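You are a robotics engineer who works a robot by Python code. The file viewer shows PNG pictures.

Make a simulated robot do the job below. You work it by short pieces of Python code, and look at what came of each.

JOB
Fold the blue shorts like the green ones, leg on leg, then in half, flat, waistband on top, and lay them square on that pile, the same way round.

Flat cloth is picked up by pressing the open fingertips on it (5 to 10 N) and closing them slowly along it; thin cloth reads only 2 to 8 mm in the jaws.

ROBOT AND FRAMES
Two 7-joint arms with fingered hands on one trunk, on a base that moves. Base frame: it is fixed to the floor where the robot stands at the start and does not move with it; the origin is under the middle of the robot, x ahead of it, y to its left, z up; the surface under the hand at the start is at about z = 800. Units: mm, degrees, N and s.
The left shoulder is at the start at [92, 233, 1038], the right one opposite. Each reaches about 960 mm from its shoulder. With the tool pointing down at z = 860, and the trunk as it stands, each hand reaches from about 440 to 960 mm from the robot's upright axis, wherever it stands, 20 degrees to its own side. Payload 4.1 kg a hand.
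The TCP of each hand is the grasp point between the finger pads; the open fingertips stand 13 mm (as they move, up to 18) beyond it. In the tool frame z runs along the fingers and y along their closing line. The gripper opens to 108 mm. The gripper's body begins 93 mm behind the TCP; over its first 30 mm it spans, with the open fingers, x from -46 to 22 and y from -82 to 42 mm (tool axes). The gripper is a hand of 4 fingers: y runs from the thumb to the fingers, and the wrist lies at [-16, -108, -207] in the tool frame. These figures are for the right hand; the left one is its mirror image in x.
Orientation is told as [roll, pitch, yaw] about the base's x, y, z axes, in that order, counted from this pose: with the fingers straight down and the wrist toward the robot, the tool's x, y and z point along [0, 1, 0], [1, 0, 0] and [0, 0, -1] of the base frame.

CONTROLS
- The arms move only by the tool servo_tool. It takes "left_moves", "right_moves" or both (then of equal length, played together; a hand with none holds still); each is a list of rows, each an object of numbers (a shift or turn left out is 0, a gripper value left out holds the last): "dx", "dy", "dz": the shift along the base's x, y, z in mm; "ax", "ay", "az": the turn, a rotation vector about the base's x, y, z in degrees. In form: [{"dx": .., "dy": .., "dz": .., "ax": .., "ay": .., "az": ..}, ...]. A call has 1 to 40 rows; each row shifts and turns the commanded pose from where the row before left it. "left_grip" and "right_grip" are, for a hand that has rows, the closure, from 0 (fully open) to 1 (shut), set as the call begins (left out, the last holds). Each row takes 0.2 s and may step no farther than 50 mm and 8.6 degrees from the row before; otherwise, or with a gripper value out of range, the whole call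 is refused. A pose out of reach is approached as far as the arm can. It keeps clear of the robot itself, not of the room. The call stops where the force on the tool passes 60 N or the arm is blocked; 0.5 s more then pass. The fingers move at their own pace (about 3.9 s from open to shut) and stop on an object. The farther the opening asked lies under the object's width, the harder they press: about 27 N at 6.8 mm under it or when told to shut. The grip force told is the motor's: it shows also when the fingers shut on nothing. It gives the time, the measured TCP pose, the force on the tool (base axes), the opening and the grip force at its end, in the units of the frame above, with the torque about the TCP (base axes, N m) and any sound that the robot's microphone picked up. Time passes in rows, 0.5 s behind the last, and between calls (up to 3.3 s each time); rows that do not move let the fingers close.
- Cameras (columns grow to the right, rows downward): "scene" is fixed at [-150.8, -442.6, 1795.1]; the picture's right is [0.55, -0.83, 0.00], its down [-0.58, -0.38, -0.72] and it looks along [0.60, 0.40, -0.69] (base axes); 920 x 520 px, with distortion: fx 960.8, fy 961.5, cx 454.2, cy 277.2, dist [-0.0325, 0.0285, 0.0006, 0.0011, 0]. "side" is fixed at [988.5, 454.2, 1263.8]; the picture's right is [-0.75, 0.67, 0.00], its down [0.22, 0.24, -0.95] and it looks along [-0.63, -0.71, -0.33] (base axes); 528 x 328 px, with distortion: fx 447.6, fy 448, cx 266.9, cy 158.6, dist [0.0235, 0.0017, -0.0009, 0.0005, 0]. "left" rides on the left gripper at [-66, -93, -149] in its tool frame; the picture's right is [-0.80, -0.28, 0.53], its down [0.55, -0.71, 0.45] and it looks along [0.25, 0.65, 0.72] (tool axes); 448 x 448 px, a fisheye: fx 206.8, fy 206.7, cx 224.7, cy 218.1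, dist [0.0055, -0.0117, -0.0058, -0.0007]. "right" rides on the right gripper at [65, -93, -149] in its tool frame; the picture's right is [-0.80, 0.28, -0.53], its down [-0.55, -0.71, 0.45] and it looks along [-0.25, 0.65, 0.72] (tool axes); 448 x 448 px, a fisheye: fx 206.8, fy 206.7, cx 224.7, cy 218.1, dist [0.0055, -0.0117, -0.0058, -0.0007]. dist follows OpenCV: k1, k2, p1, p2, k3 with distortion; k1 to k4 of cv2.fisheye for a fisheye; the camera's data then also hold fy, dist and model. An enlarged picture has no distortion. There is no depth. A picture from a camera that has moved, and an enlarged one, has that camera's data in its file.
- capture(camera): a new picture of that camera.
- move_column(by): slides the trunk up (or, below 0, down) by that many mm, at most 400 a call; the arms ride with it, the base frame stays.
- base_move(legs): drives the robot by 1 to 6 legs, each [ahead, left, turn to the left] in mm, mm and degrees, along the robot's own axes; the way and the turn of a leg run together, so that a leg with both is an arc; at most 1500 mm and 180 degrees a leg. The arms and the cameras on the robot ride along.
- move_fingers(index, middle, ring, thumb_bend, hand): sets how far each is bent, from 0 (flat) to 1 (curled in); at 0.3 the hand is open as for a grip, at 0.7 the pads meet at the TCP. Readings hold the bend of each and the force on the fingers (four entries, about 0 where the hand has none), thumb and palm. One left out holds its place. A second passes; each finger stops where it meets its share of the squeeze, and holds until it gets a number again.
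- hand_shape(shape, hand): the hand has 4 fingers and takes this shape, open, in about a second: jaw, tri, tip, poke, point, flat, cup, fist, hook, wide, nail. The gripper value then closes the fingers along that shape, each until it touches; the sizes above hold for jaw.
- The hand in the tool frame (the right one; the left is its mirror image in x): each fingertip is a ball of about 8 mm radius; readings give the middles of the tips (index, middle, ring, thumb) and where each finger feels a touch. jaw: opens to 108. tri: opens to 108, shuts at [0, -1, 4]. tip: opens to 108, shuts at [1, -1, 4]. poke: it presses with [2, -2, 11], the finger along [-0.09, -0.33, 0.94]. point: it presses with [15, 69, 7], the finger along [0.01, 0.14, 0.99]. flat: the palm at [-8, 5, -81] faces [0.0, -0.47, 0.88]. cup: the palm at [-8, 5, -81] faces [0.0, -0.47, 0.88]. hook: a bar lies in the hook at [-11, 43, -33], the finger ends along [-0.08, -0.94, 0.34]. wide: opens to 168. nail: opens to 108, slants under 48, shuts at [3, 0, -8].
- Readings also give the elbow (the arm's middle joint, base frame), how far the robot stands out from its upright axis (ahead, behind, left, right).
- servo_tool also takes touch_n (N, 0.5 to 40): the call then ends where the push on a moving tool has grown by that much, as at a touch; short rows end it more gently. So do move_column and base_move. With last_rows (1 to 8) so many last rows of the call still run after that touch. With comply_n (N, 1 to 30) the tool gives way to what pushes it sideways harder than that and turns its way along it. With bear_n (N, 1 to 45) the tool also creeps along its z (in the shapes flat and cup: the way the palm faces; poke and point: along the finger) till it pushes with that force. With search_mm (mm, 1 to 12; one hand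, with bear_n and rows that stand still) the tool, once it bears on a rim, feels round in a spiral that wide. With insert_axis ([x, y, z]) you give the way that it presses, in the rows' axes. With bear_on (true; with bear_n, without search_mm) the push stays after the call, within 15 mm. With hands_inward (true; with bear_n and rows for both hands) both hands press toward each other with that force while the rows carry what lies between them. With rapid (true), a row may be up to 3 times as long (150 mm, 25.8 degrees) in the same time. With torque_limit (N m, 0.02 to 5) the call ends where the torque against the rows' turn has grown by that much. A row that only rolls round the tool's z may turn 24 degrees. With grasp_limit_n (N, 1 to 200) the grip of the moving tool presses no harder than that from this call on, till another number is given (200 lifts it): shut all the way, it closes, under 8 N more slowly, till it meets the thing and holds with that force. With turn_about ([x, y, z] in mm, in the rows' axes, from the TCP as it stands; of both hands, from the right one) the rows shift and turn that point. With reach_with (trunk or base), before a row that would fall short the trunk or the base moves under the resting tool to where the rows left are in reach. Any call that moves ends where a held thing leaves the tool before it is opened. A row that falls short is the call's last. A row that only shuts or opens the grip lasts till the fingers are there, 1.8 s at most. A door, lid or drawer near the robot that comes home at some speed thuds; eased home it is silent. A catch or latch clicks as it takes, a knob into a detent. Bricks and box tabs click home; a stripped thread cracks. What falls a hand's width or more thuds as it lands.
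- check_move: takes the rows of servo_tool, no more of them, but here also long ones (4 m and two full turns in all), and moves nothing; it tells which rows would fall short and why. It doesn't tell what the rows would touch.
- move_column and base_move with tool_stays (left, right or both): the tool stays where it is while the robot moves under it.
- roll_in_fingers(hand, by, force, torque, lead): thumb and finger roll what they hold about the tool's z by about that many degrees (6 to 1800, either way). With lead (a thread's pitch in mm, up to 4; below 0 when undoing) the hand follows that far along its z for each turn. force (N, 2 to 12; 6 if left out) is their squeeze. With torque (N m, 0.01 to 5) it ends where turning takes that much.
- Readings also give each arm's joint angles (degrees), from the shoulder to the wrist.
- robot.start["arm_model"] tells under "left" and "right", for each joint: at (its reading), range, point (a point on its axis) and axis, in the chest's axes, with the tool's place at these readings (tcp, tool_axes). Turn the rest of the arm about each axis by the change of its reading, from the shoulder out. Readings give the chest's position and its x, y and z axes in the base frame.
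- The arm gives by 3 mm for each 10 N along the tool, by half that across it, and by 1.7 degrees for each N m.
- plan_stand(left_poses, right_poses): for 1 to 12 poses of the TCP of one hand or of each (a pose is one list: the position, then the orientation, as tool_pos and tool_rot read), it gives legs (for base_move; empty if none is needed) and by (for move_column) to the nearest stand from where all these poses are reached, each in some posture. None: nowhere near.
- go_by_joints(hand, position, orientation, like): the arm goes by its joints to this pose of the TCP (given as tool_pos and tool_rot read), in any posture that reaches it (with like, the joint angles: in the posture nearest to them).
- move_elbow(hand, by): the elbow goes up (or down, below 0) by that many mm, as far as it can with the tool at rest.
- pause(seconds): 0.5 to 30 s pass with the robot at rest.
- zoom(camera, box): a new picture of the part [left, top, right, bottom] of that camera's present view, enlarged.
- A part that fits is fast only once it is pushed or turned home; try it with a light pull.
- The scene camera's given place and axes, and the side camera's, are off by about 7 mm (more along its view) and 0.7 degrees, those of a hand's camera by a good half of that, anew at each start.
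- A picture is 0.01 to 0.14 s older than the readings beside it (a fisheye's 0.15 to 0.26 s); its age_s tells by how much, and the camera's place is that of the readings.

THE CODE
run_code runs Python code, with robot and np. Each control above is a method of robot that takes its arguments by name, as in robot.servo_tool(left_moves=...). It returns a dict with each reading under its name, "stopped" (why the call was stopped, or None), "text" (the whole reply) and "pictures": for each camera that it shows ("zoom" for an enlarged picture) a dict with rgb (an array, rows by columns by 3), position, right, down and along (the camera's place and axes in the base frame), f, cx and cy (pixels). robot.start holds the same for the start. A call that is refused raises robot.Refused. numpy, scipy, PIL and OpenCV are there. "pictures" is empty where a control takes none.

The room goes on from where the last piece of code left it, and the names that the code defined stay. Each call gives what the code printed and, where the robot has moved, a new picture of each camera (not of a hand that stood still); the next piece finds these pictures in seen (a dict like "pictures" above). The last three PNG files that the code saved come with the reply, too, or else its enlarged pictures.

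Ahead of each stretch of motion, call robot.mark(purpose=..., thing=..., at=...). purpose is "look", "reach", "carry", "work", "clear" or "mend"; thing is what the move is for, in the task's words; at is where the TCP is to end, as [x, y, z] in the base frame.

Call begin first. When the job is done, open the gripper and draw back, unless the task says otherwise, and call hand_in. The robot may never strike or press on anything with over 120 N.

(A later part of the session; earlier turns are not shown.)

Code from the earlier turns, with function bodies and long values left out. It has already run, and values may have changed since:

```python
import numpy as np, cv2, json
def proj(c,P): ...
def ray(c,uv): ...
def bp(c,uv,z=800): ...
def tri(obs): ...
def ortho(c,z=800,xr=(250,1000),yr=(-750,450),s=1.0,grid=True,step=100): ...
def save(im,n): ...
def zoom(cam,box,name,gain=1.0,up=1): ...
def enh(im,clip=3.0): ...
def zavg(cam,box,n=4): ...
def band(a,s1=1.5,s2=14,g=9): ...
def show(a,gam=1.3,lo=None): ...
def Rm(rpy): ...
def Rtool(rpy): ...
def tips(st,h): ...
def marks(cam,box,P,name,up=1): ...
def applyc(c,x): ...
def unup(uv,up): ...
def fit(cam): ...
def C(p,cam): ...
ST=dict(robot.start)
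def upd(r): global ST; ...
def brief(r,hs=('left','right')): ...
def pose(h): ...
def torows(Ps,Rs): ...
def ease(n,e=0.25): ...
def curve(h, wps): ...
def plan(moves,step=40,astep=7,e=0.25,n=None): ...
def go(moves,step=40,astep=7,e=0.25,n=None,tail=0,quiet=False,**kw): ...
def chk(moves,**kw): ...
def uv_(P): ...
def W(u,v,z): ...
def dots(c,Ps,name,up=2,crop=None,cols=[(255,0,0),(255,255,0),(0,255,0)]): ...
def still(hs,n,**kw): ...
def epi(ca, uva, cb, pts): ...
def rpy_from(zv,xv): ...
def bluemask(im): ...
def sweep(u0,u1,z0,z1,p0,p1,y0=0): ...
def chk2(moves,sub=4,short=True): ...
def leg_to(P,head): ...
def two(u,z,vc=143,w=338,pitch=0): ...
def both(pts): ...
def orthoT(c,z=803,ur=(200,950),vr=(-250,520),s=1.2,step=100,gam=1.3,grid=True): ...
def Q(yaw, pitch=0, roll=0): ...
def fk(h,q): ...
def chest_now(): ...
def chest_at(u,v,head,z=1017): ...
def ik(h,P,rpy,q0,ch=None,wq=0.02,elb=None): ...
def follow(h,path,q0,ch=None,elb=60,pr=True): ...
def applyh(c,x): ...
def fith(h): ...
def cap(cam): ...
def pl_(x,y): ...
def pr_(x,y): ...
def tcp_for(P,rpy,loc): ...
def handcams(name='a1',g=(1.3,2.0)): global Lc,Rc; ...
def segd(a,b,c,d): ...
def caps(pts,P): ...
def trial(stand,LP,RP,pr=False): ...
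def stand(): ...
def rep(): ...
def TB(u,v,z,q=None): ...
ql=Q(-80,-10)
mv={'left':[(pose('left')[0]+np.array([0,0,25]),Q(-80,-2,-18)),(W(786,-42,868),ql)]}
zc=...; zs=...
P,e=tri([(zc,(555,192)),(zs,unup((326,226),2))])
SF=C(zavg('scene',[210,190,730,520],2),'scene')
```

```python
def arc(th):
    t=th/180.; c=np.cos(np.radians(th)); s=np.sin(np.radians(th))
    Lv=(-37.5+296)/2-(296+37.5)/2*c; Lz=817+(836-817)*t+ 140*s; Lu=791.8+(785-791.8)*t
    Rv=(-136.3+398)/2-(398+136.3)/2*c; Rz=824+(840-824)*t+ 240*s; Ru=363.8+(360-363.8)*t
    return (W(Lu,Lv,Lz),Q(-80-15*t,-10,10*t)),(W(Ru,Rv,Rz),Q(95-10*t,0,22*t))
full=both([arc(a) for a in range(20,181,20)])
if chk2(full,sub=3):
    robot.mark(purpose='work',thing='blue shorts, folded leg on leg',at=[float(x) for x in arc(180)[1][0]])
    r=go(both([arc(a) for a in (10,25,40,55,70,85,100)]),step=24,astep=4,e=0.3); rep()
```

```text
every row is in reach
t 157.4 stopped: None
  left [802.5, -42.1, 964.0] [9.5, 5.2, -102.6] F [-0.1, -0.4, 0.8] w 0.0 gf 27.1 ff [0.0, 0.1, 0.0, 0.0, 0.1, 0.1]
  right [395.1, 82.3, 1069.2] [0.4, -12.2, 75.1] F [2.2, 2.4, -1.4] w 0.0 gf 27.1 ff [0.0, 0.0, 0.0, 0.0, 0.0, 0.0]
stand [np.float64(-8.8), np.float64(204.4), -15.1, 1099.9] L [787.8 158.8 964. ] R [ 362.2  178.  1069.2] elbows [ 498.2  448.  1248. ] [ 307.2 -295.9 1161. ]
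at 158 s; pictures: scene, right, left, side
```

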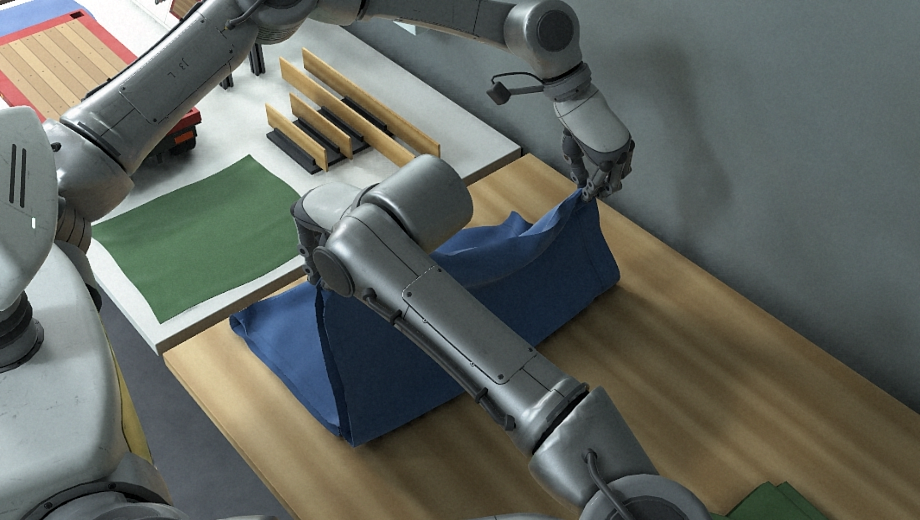

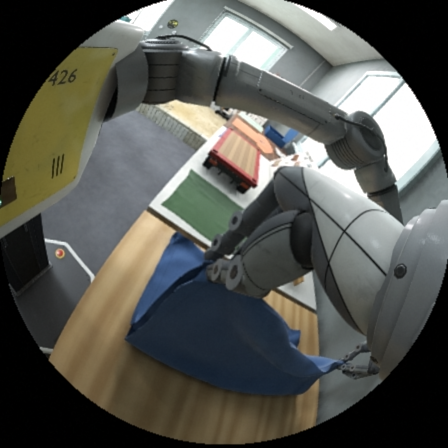

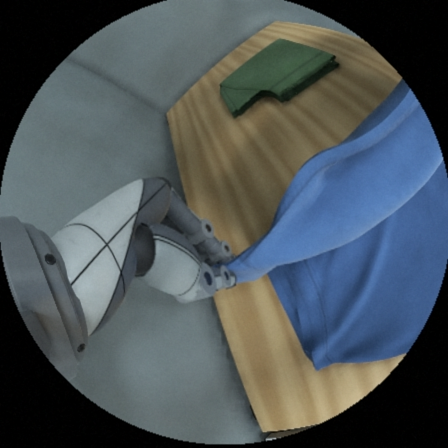

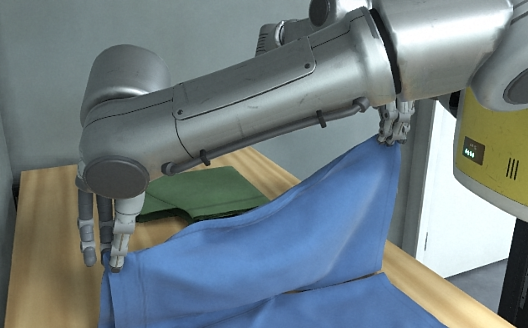

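```python
zz=zoom('scene',[380,170,680,380],'a1',1.7); zz=zoom('side',[90,130,420,328],'a2',1.2,2)
Rc=cap('right'); save(cv2.resize(show(Rc['rgb'][220:420,110:400].astype(float),1.9),None,fx=3.5,fy=3.5,interpolation=cv2.INTER_CUBIC),'a3')
```

```text
at 159 s; pictures: a1.png, a2.png, a3.png
```

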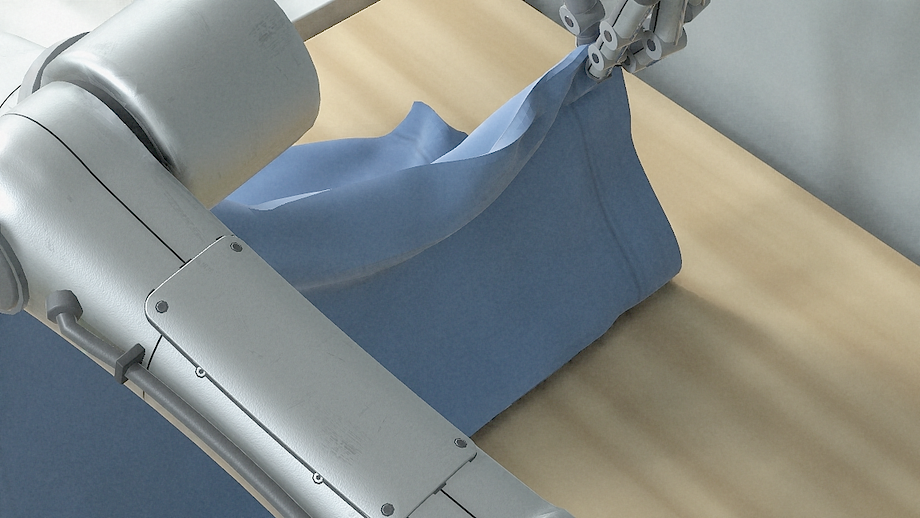

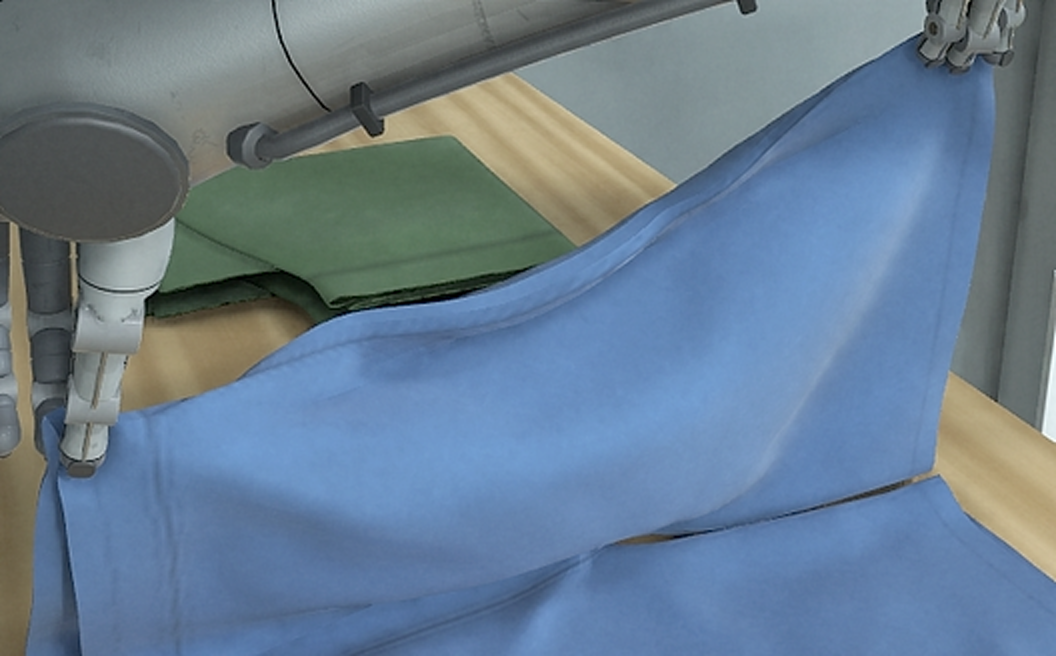

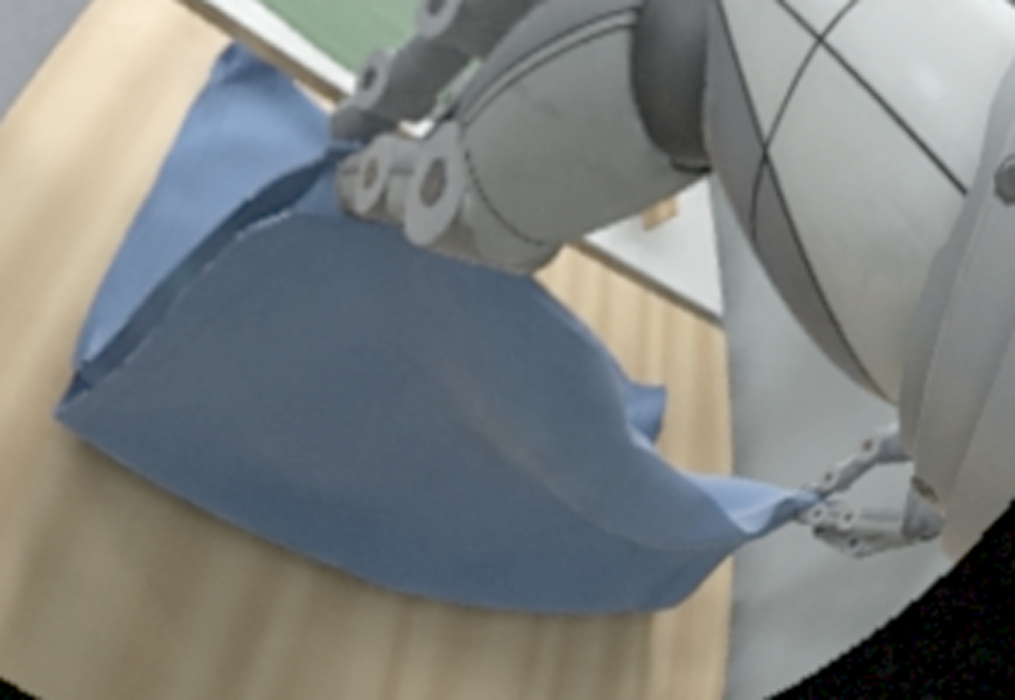

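```python
r=go(both([arc(a) for a in (115,130,145,160,170,178)]),step=20,astep=4,e=0.35); rep()
save(orthoT(cap('scene'),808,ur=(300,860),vr=(-50,480),s=1.6,step=50),'a1')
Lc=cap('left'); Rc=cap('right')
save(np.hstack([orthoT(Lc,810,ur=(300,860),vr=(80,480),s=1.5,step=50),orthoT(Rc,810,ur=(300,860),vr=(80,480),s=1.5,step=50,gam=1.7)]),'a2')
```

```text
t 164.0 stopped: None
  left [834.3, 91.6, 841.2] [9.5, 10.6, -109.2] F [0.6, -1.8, 2.2] w 0.0 gf 27.0 ff [0.1, 0.0, 0.0, 0.0, 0.0, 0.0]
  right [447.0, 296.0, 848.7] [1.7, -21.3, 70.5] F [1.4, 0.2, 1.6] w 0.0 gf 26.9 ff [0.0, 0.0, 0.0, 0.0, 0.0, 0.0]
stand [np.float64(-8.8), np.float64(204.4), -15.1, 1099.9] L [785.3 296.2 841.2] R [359.3 397.9 848.7] elbows [ 497.5  523.2 1188. ] [ 354.1 -116.6  944. ]
at 164 s; pictures: scene, right, left, side, a1.png, a2.png
```

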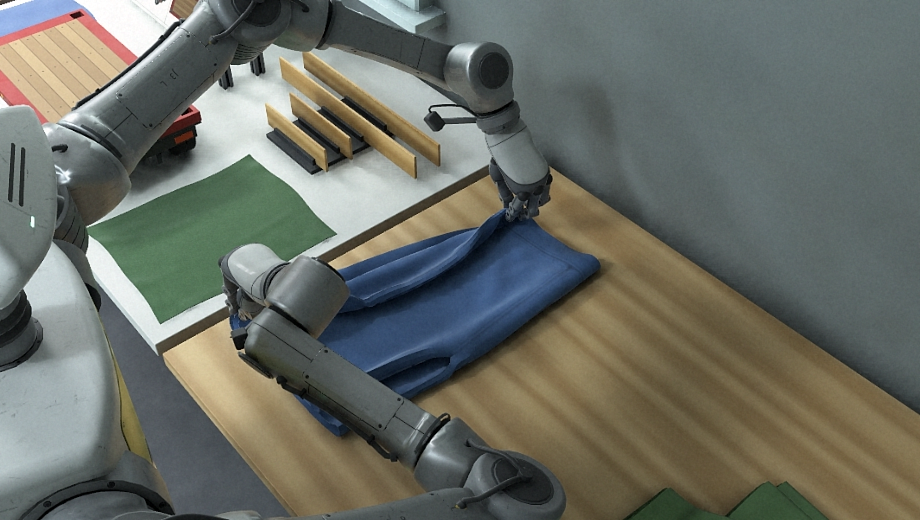

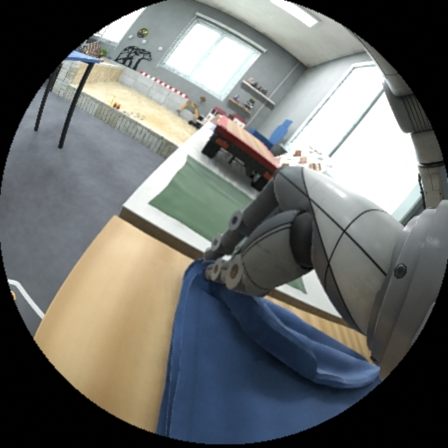

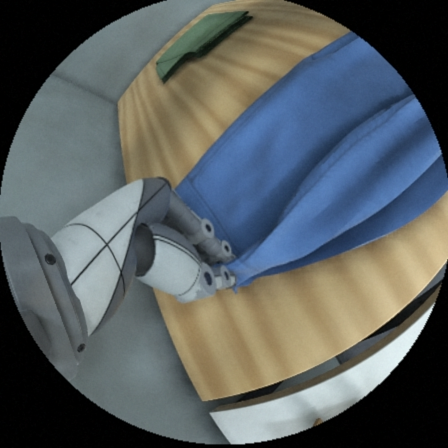

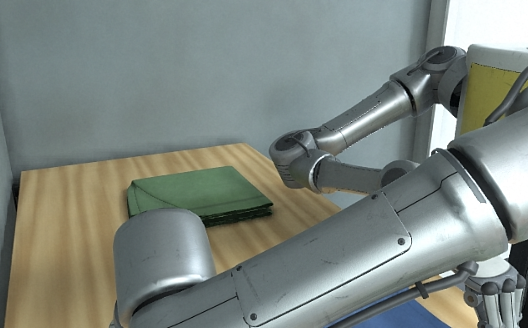

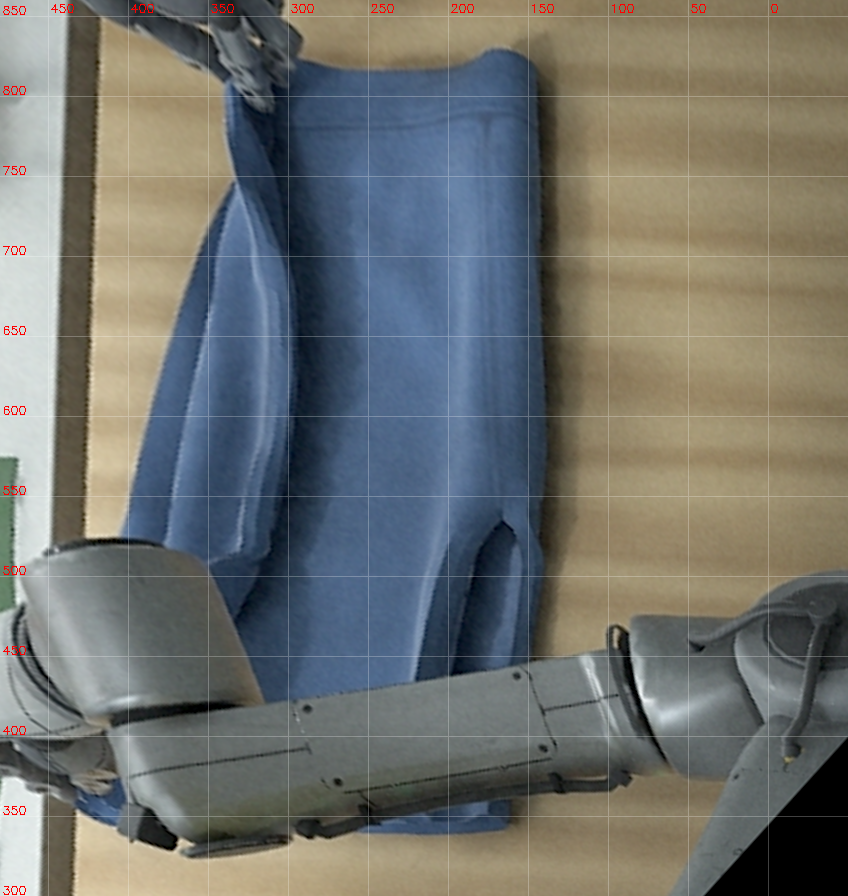

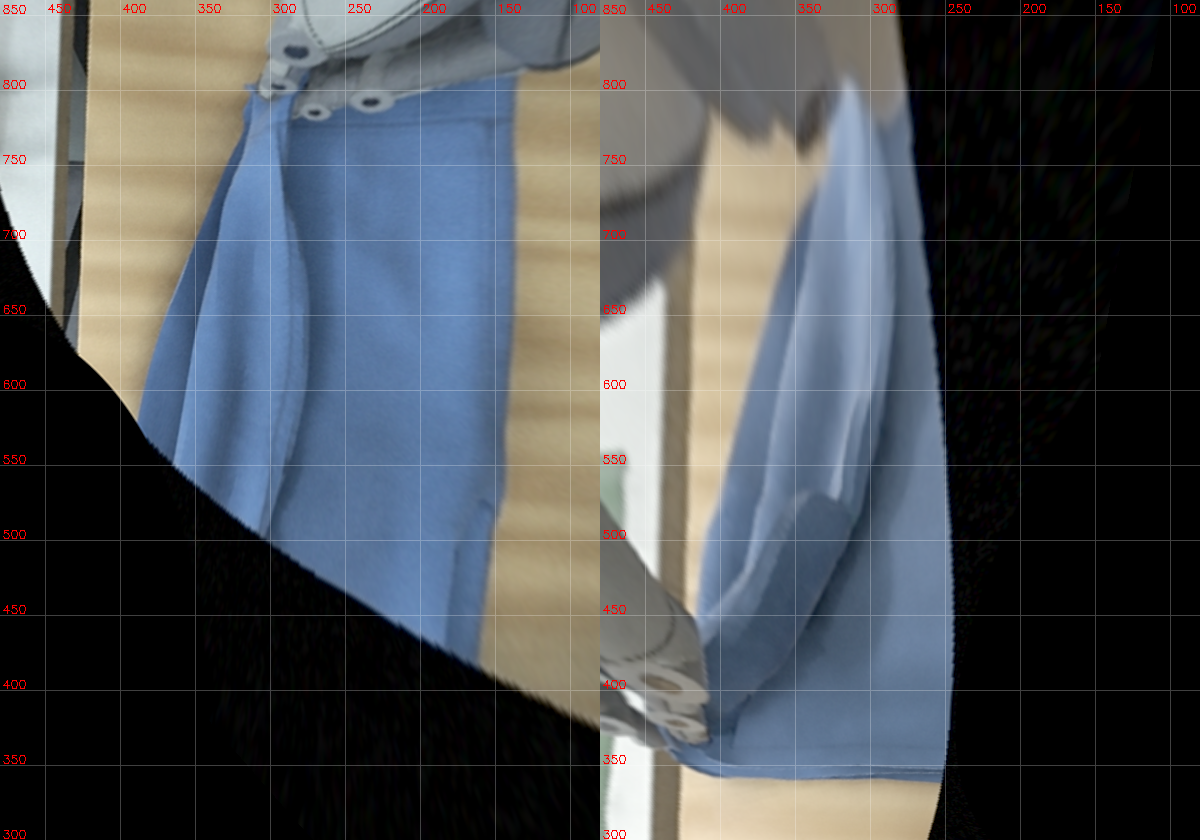

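```python
mv={'left':[(W(783,293,842),Q(-95,-8,-8)),(W(781,292,832),Q(-95,-5,-22))],'right':[(W(361,396,850),Q(85,0,0)),(W(362,398,834),Q(85,0,-22))]}
ch=chest_now(); follow('left',mv['left'],ST['left_joint angles'],ch,elb=150); follow('right',mv['right'],ST['right_joint angles'],ch)
if chk2(mv):
    r=go(mv,step=8,astep=5,e=0.3); rep()
    save(orthoT(cap('scene'),808,ur=(300,860),vr=(-50,480),s=1.6,step=50),'a1')
```

```text
left [783. 293. 842.] [  96   55 -141   68   23   48   55] err 0.0 elbow [ 497.  524. 1197.] wrist [ 780.  427. 1034.]
left [781. 292. 832.] [  92   53 -146   64   43   61   42] err 0.1 elbow [ 504.  518. 1169.] wrist [788. 469. 985.]
right [361. 396. 850.] [ 98   9 -92 116  60 -38  43] err 0.0 elbow [ 403.  -42. 1149.] wrist [ 368.  287. 1057.]
right [362. 398. 834.] [104  -3 -86 104  83 -59  29] err 0.0 elbow [ 392.   44. 1160.] wrist [ 369.  374. 1067.]
every row is in reach
t 167.0 stopped: None
  left [829.5, 88.4, 831.9] [7.3, -21.2, -110.0] F [-0.3, -1.0, 1.7] w 0.0 gf 26.9 ff [0.0, 0.0, 0.1, 0.1, 0.1, 0.1]
  right [449.8, 295.5, 833.5] [-2.2, 21.5, 70.0] F [0.7, 2.4, -0.2] w 0.0 gf 27.0 ff [0.1, 0.0, 0.0, 0.0, 0.0, 0.0]
stand [np.float64(-8.8), np.float64(204.5), -15.1, 1097.1] L [781.5 291.9 831.9] R [362.2 398.1 833.5] elbows [ 481.7  576.9 1094. ] [ 393.7   35.  1132. ]
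at 167 s; pictures: scene, right, left, side, a1.png
```

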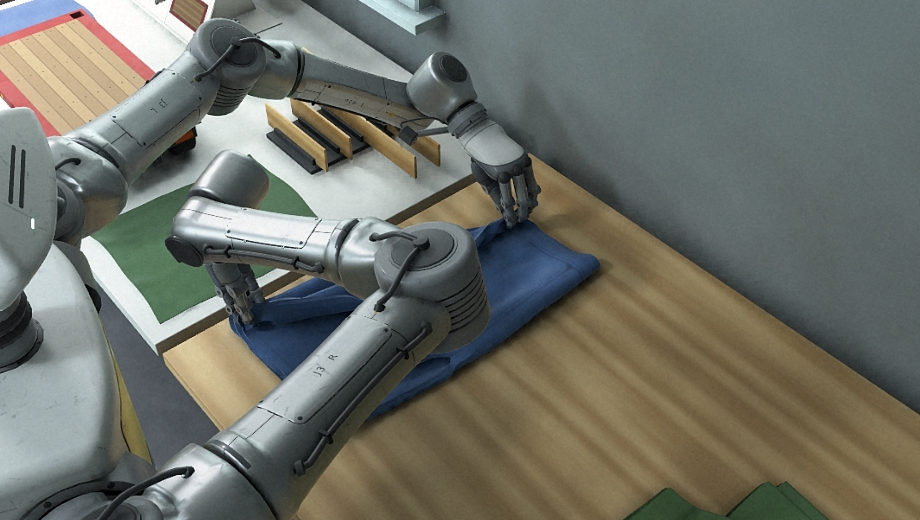

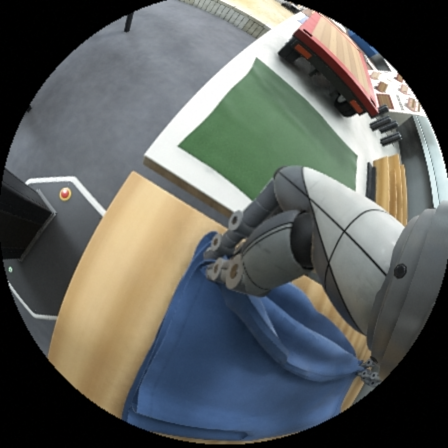

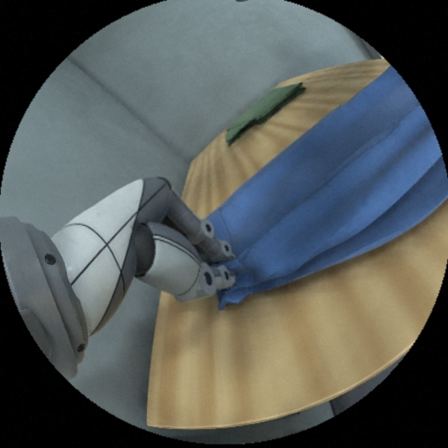

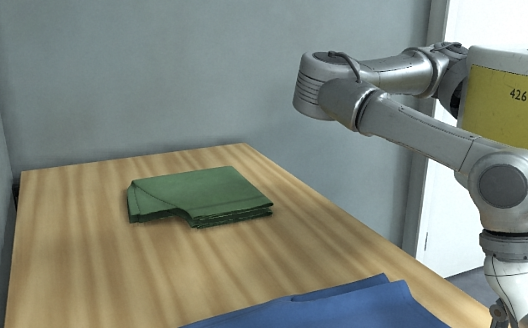

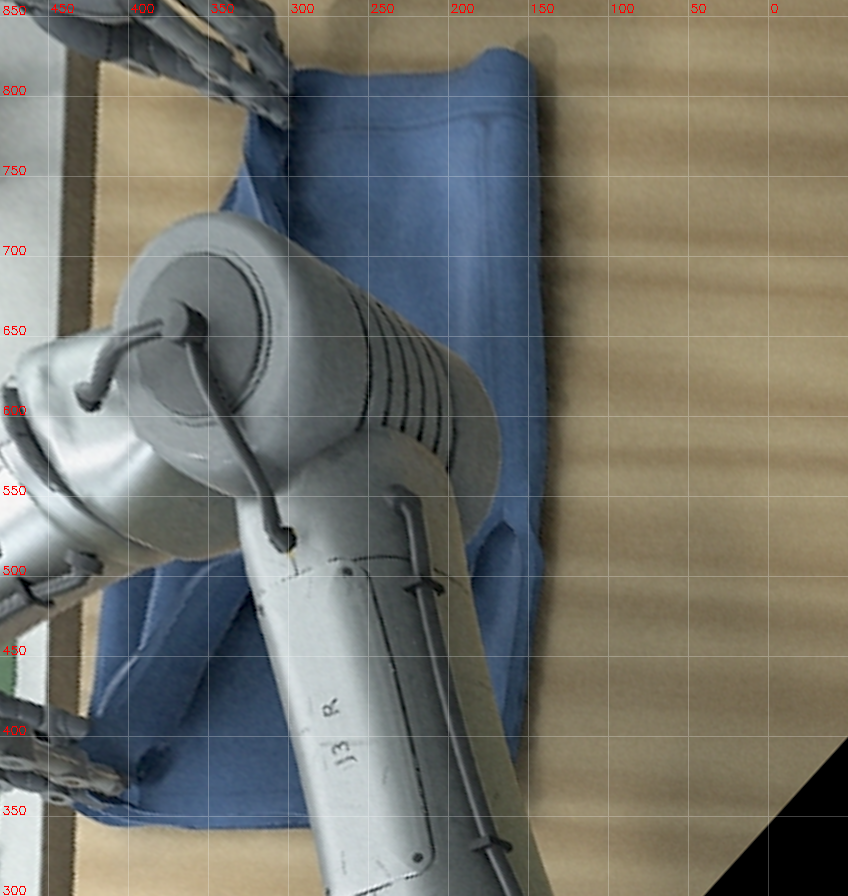

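```python
robot.mark(purpose='clear',thing='corners of the blue shorts',at=[float(x) for x in W(362,400,890)])
r=go({'left':[(W(781,294,834),Q(-95,-5,-22))],'right':[(W(362,400,836),Q(85,0,-22))]},n=5,e=0,left_grip=0.62,right_grip=0.62)
qsl=Q(-90,0,25); midL=(10.6,62.2,4.8)
Hh=tcp_for(W(590,250,880),qsl,midL)
mv={'left':[(W(778,300,885),Q(-95,-5,-12)),(W(700,305,925),Q(-92,0,8)),(Hh,qsl)],'right':[(W(362,400,888),Q(85,0,-12)),(W(420,200,960),Q(70,0,0)),(W(520,-40,980),Q(40))]}
if chk2(mv):
    robot.mark(purpose='reach',thing='turned-back side seam of the blue shorts',at=[float(x) for x in Hh])
    r=go(mv,step=30,astep=6,e=0.3,left_grip=0.3); rep()
    save(orthoT(cap('scene'),808,ur=(300,860),vr=(-50,480),s=1.6,step=50),'a1')
    Lc=cap('left'); Rc=cap('right')
    save(np.hstack([orthoT(Lc,810,ur=(300,860),vr=(80,480),s=1.5,step=50),orthoT(Rc,810,ur=(300,860),vr=(80,480),s=1.5,step=50,gam=1.7)]),'a2')
```

```text
t 168.4 stopped: None
  left [829.3, 89.6, 833.4] [6.8, -21.7, -109.8] F [0.4, -1.1, 2.4] w 40.0 gf 0.0 ff [0.1, 0.0, 0.0, 0.0, 0.0, 0.0]
  right [450.6, 297.0, 836.2] [-2.0, 21.8, 70.2] F [0.8, 3.1, 2.0] w 41.7 gf 0.0 ff [0.0, 0.0, 0.1, 0.0, 0.0, 0.1]
every row is in reach
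t 174.9 stopped: None
  left [636.6, 150.9, 910.7] [-0.1, 25.0, -104.3] F [1.3, -0.5, -0.3] w 77.6 gf 0.1 ff [0.0, 0.0, 0.0, 0.0, 0.1, 0.0]
  right [493.2, -168.2, 980.1] [0.1, 0.4, 25.6] F [1.3, 1.4, 1.5] w 41.7 gf 0.0 ff [0.0, 0.1, 0.0, 0.0, 0.1, 0.0]
stand [np.float64(-8.8), np.float64(204.4), -15.1, 1099.4] L [579.1 304.5 910.7] R [519.5 -40.3 980.1] elbows [ 438.7  575.2 1289. ] [ 204.6 -366.6 1219. ]
at 175 s; pictures: scene, right, left, side, a1.png, a2.png
```

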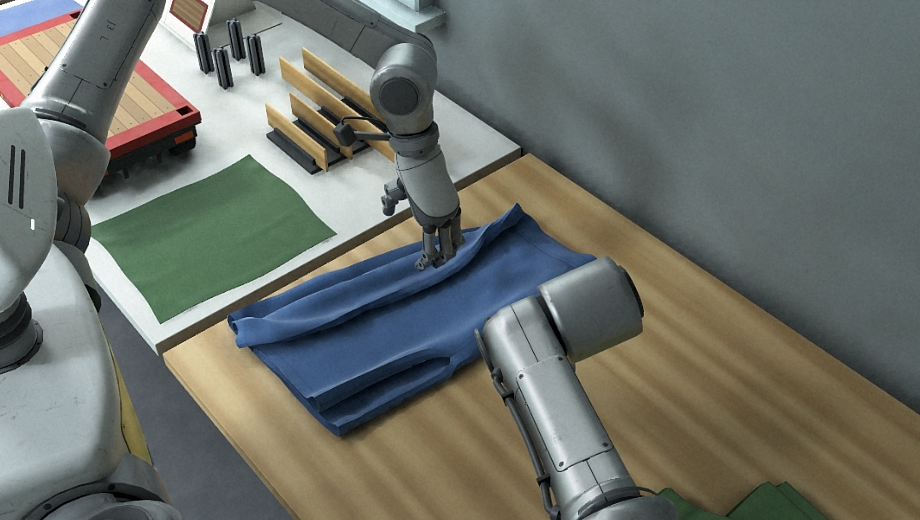

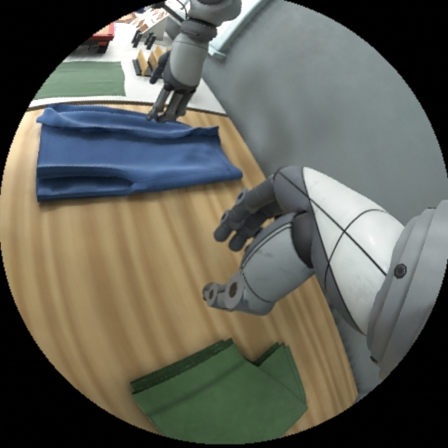

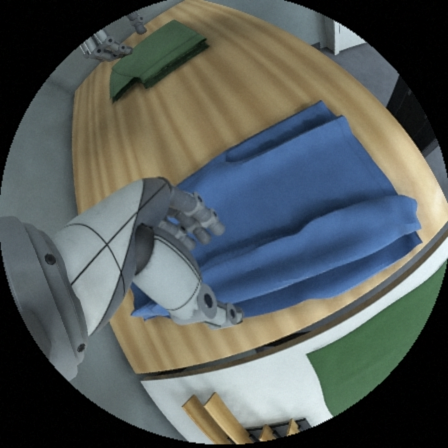

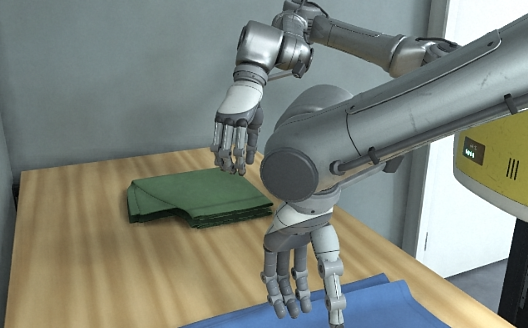

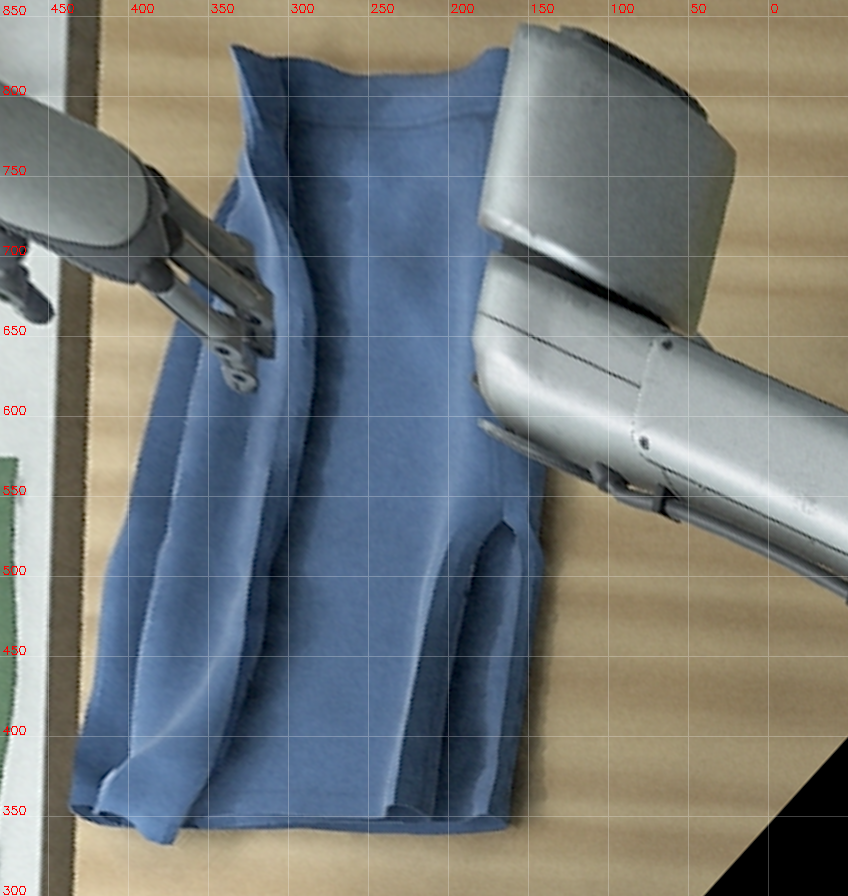

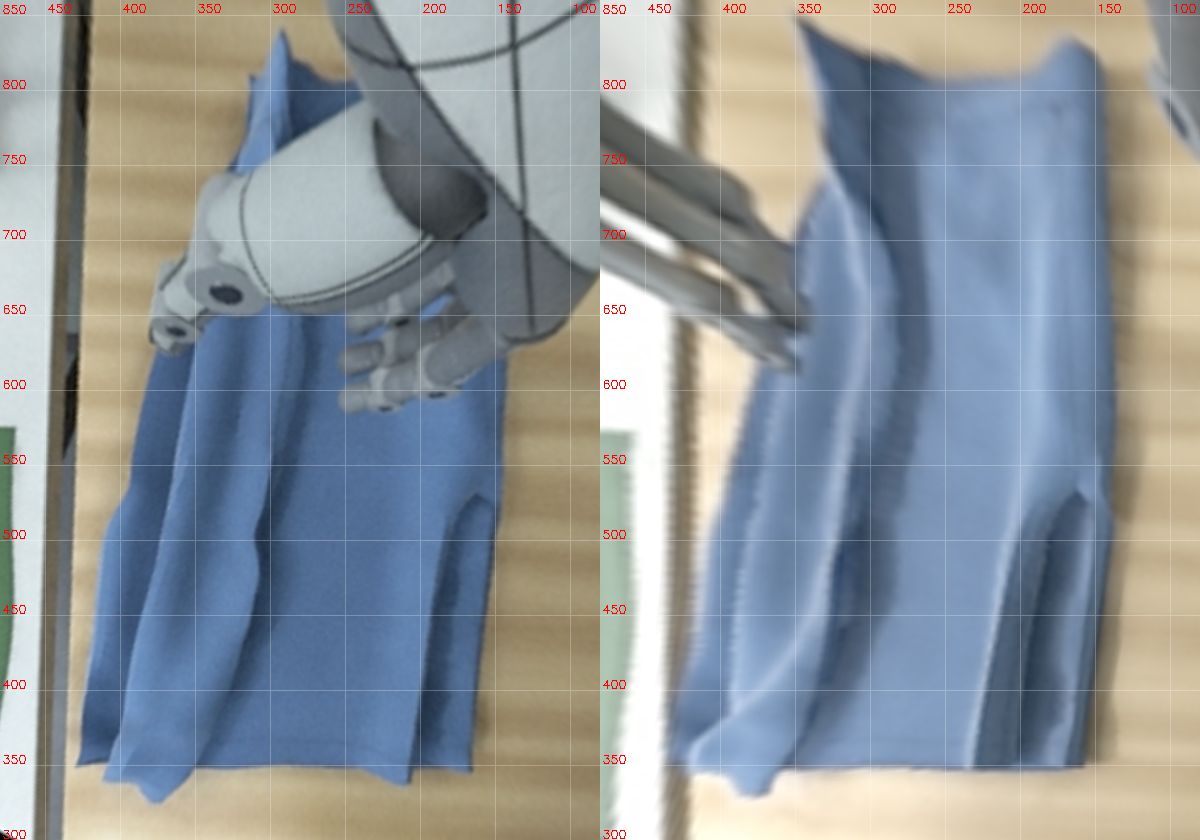

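```python
zc=C(zavg('scene',[215,290,465,445],3),'scene'); save(band(zc['avg'],1.0,12,3),'a1')
save(cv2.resize(show(Rc['rgb'][90:215,25:255].astype(float),1.7),None,fx=4.5,fy=4.5,interpolation=cv2.INTER_CUBIC),'a2')
save(cv2.resize(show(Lc['rgb'][90:330,190:440].astype(float),1.3),None,fx=3.5,fy=3.5,interpolation=cv2.INTER_CUBIC),'a3')
```

```text
at 175 s; pictures: a1.png, a2.png, a3.png
```

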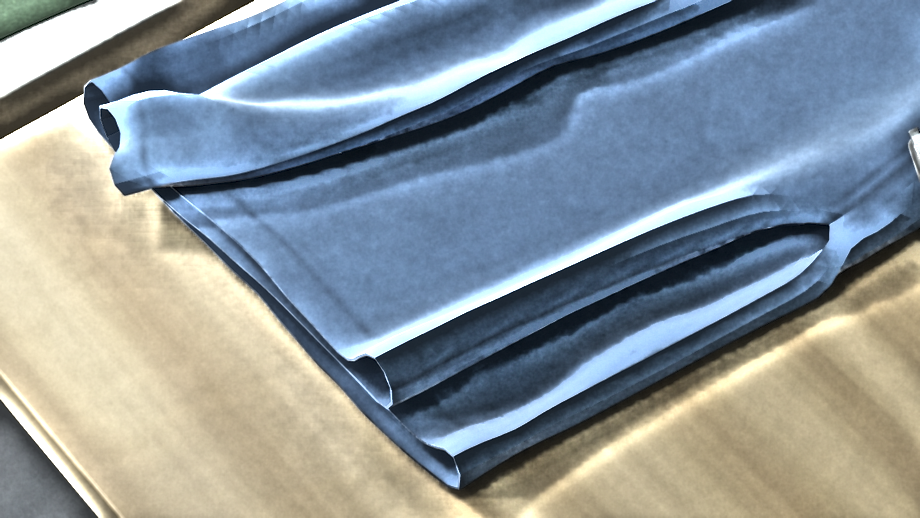

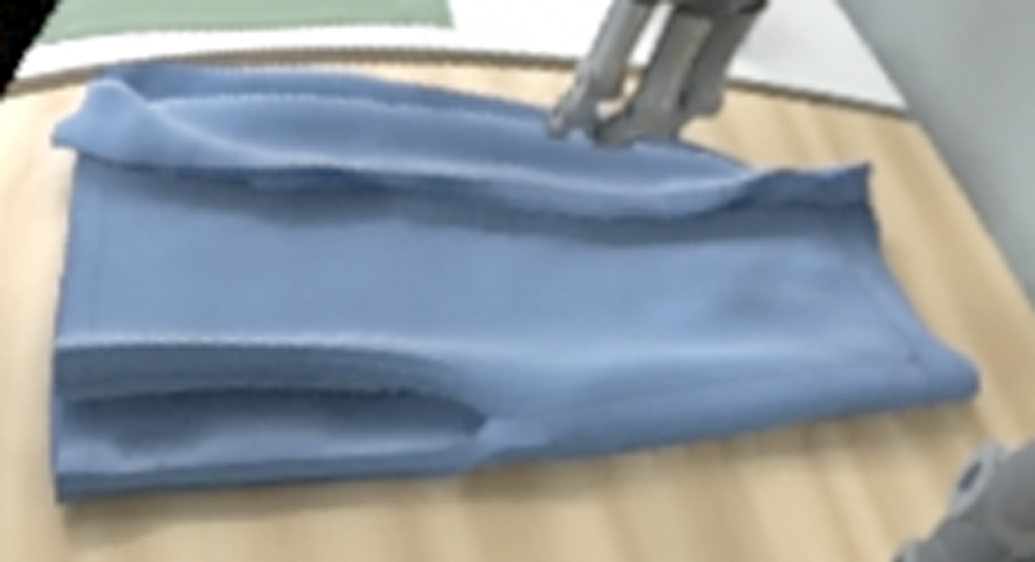

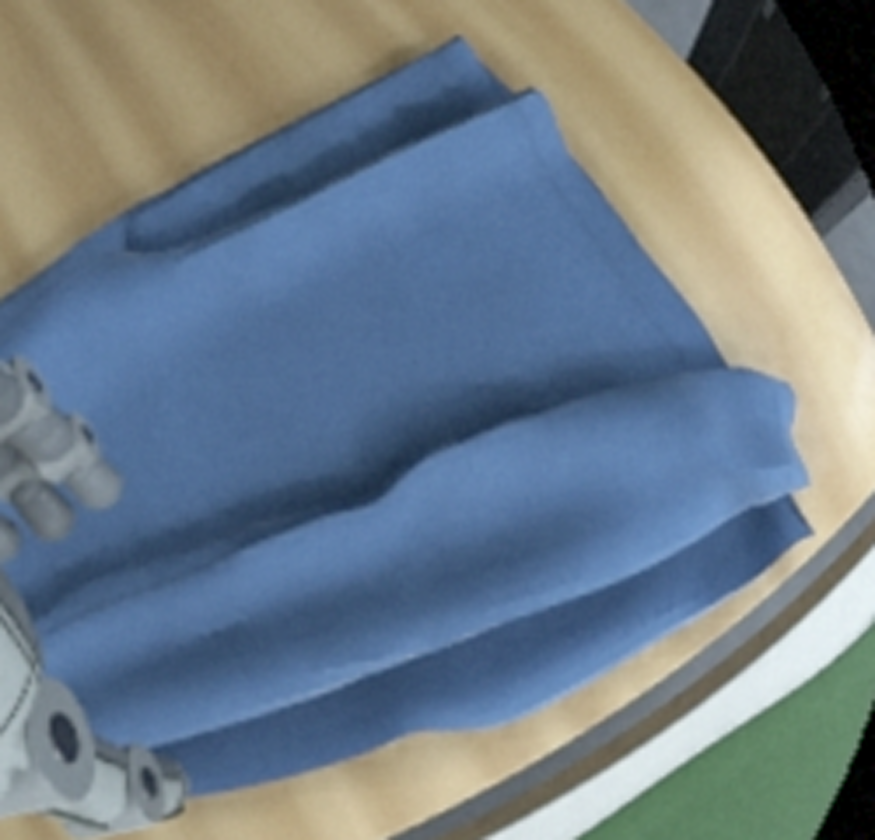

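```python
def pL(x,y): return (190+(x+0.5)/3.5-0.5,90+(y+0.5)/3.5-0.5)
def pR(x,y): return (25+(x+0.5)/4.5-0.5,90+(y+0.5)/4.5-0.5)
for nm,a,b in [('top loop hem',(376,358),(535,90)),('low loop hem',(452,452),(459,37)),('crotch',(828,226),(126,240))]:
    P,e=tri([(zc,a),(Lc,pL(*b))]); print(nm,uv_(P),e)
print('waist flap',uv_(tri([(cap('scene'),(517,204)),(Rc,pR(866,163))])[0]))
mv={'right':[(W(470,130,930),Q(75)),(W(442,208,868),Q(90)),(W(440,212,826),Q(90))]}
if chk2(mv):
    robot.mark(purpose='mend',thing='upper leg of the blue shorts, pulled back onto the lower',at=[float(x) for x in W(440,212,826)])
    r=go(mv,step=26,astep=6,e=0.35,right_grip=0.5); rep(); print([uv_(t) for t in tips(ST,'right')])
    handcams('a1'); zz=zoom('side',[250,230,480,328],'a2',1.3,2)
```

```text
top loop hem [349.7 217.3 829.9] [0.4, 0.4]
low loop hem [349.6 170.8 816.7] [0.5, 0.5]
crotch [529.7 160.7 814.1] [1.5, 1.5]
waist flap [795.8 301.5 846.5]
every row is in reach
t 179.4 stopped: None
  right [479.4, 96.4, 825.5] [0.0, -0.3, 75.4] F [0.3, 1.7, 0.0] w 52.6 gf 0.0 ff [0.1, 0.0, 0.0, 0.1, 0.1, 0.0]
stand [np.float64(-8.8), np.float64(204.4), -15.1, 1099.3] L [579.4 305.3 910.5] R [440.4 212.6 825.5] elbows [ 438.7  575.2 1289. ] [ 360.8 -219.1 1112. ]
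[array([431.4, 246.3, 822.3]), array([450.2, 247.9, 821.9]), array([467.9, 247.7, 825.7]), array([443.5, 177.8, 822.4])]
at 179 s; pictures: scene, right, side, a1.png, a2.png
```

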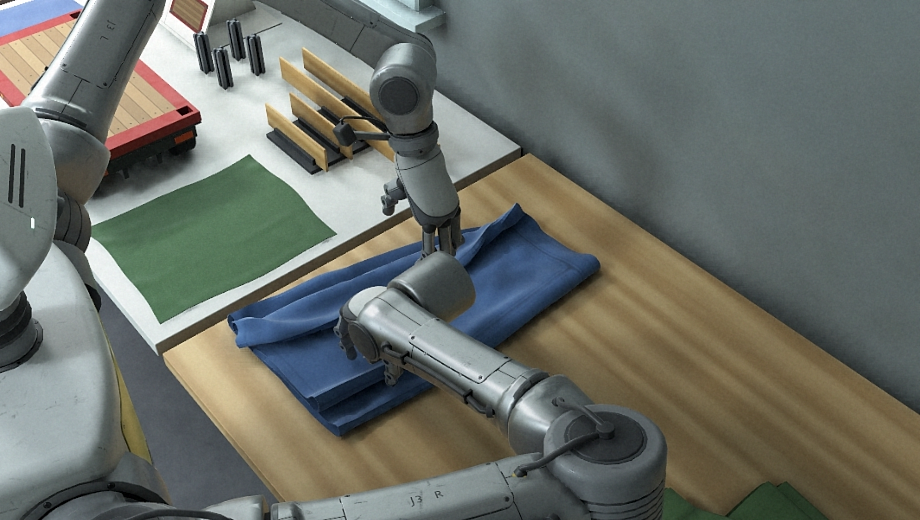

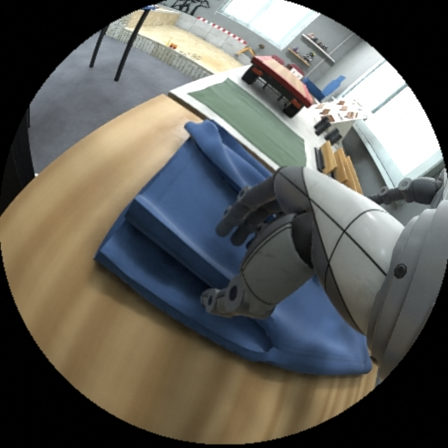

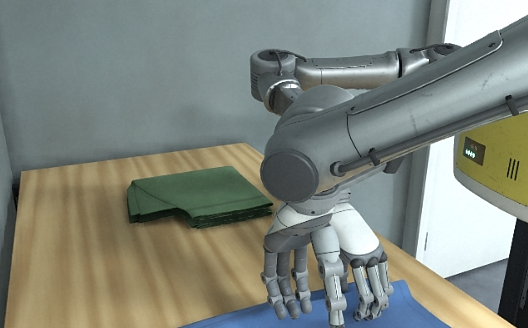

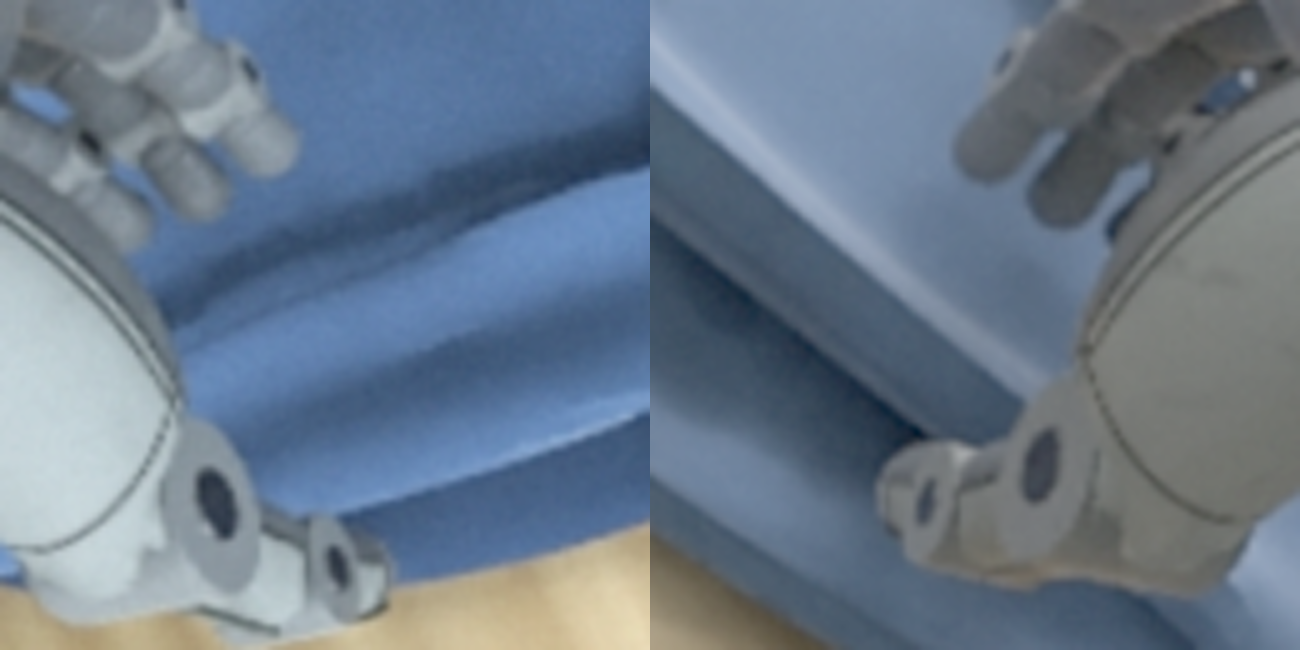

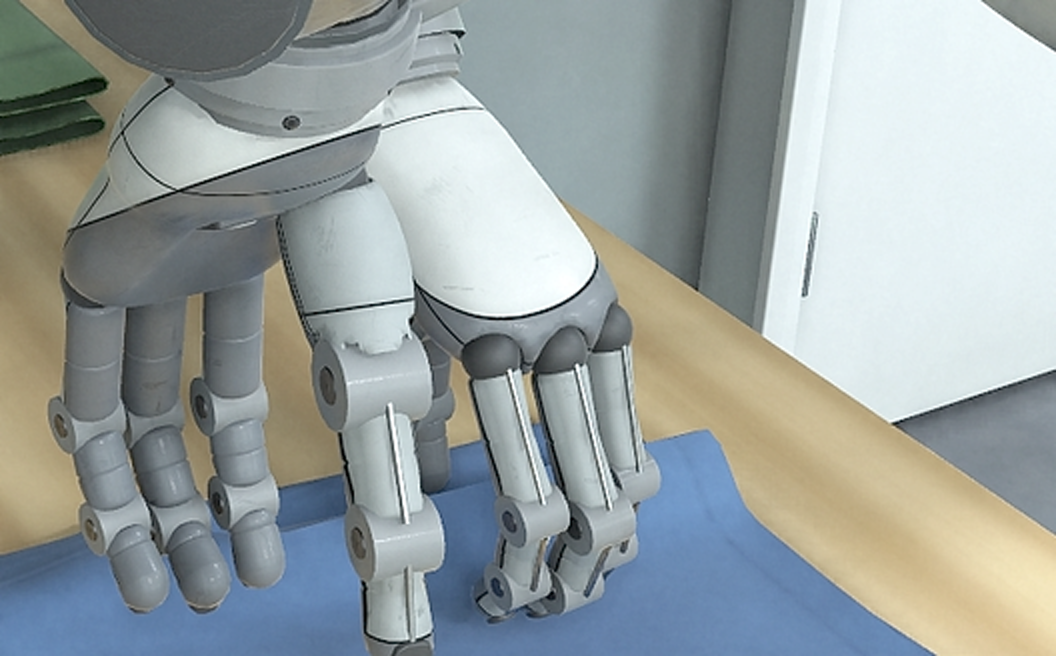

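```python
r=go({'right':[(W(440,208,822.5),Q(90))]},n=2,e=0,tail=8,right_grip=1.0)
print([uv_(t) for t in tips(ST,'right')]); handcams('a1')
r=go({'right':[(W(440,200,832),Q(90)),(W(440,172,836),Q(90))]},step=6,e=0.3); rep()
save(orthoT(cap('scene'),808,ur=(300,860),vr=(-50,480),s=1.6,step=50),'a2')
Lc=cap('left'); Rc=cap('right')
save(np.hstack([orthoT(Lc,810,ur=(300,860),vr=(80,480),s=1.5,step=50),orthoT(Rc,810,ur=(300,860),vr=(80,480),s=1.5,step=50,gam=1.7)]),'a3')
```

```text
t 181.9 stopped: None
  right [477.7, 91.5, 823.2] [0.2, 0.0, 75.8] F [2.7, 2.7, 0.6] w 0.0 gf 9.6 ff [0.1, 0.0, 0.0, 0.1, 0.0, 0.0]
[array([431.7, 211.6, 817.4]), array([450.3, 210.5, 818.7]), array([467.7, 208. , 821.8]), array([440. , 196.4, 819.5])]
t 185.1 stopped: None
  right [468.9, 57.2, 835.9] [-0.1, 0.3, 75.7] F [0.5, 3.2, 0.0] w 0.0 gf 27.4 ff [0.0, 0.1, 0.0, 0.0, 0.1, 0.0]
stand [np.float64(-8.8), np.float64(204.4), -15.1, 1098.9] L [579.3 305.3 910.5] R [439.9 172.  835.9] elbows [ 438.5  576.1 1289. ] [ 343.1 -250.5 1130. ]
at 185 s; pictures: scene, right, side, a1.png, a2.png, a3.png
```

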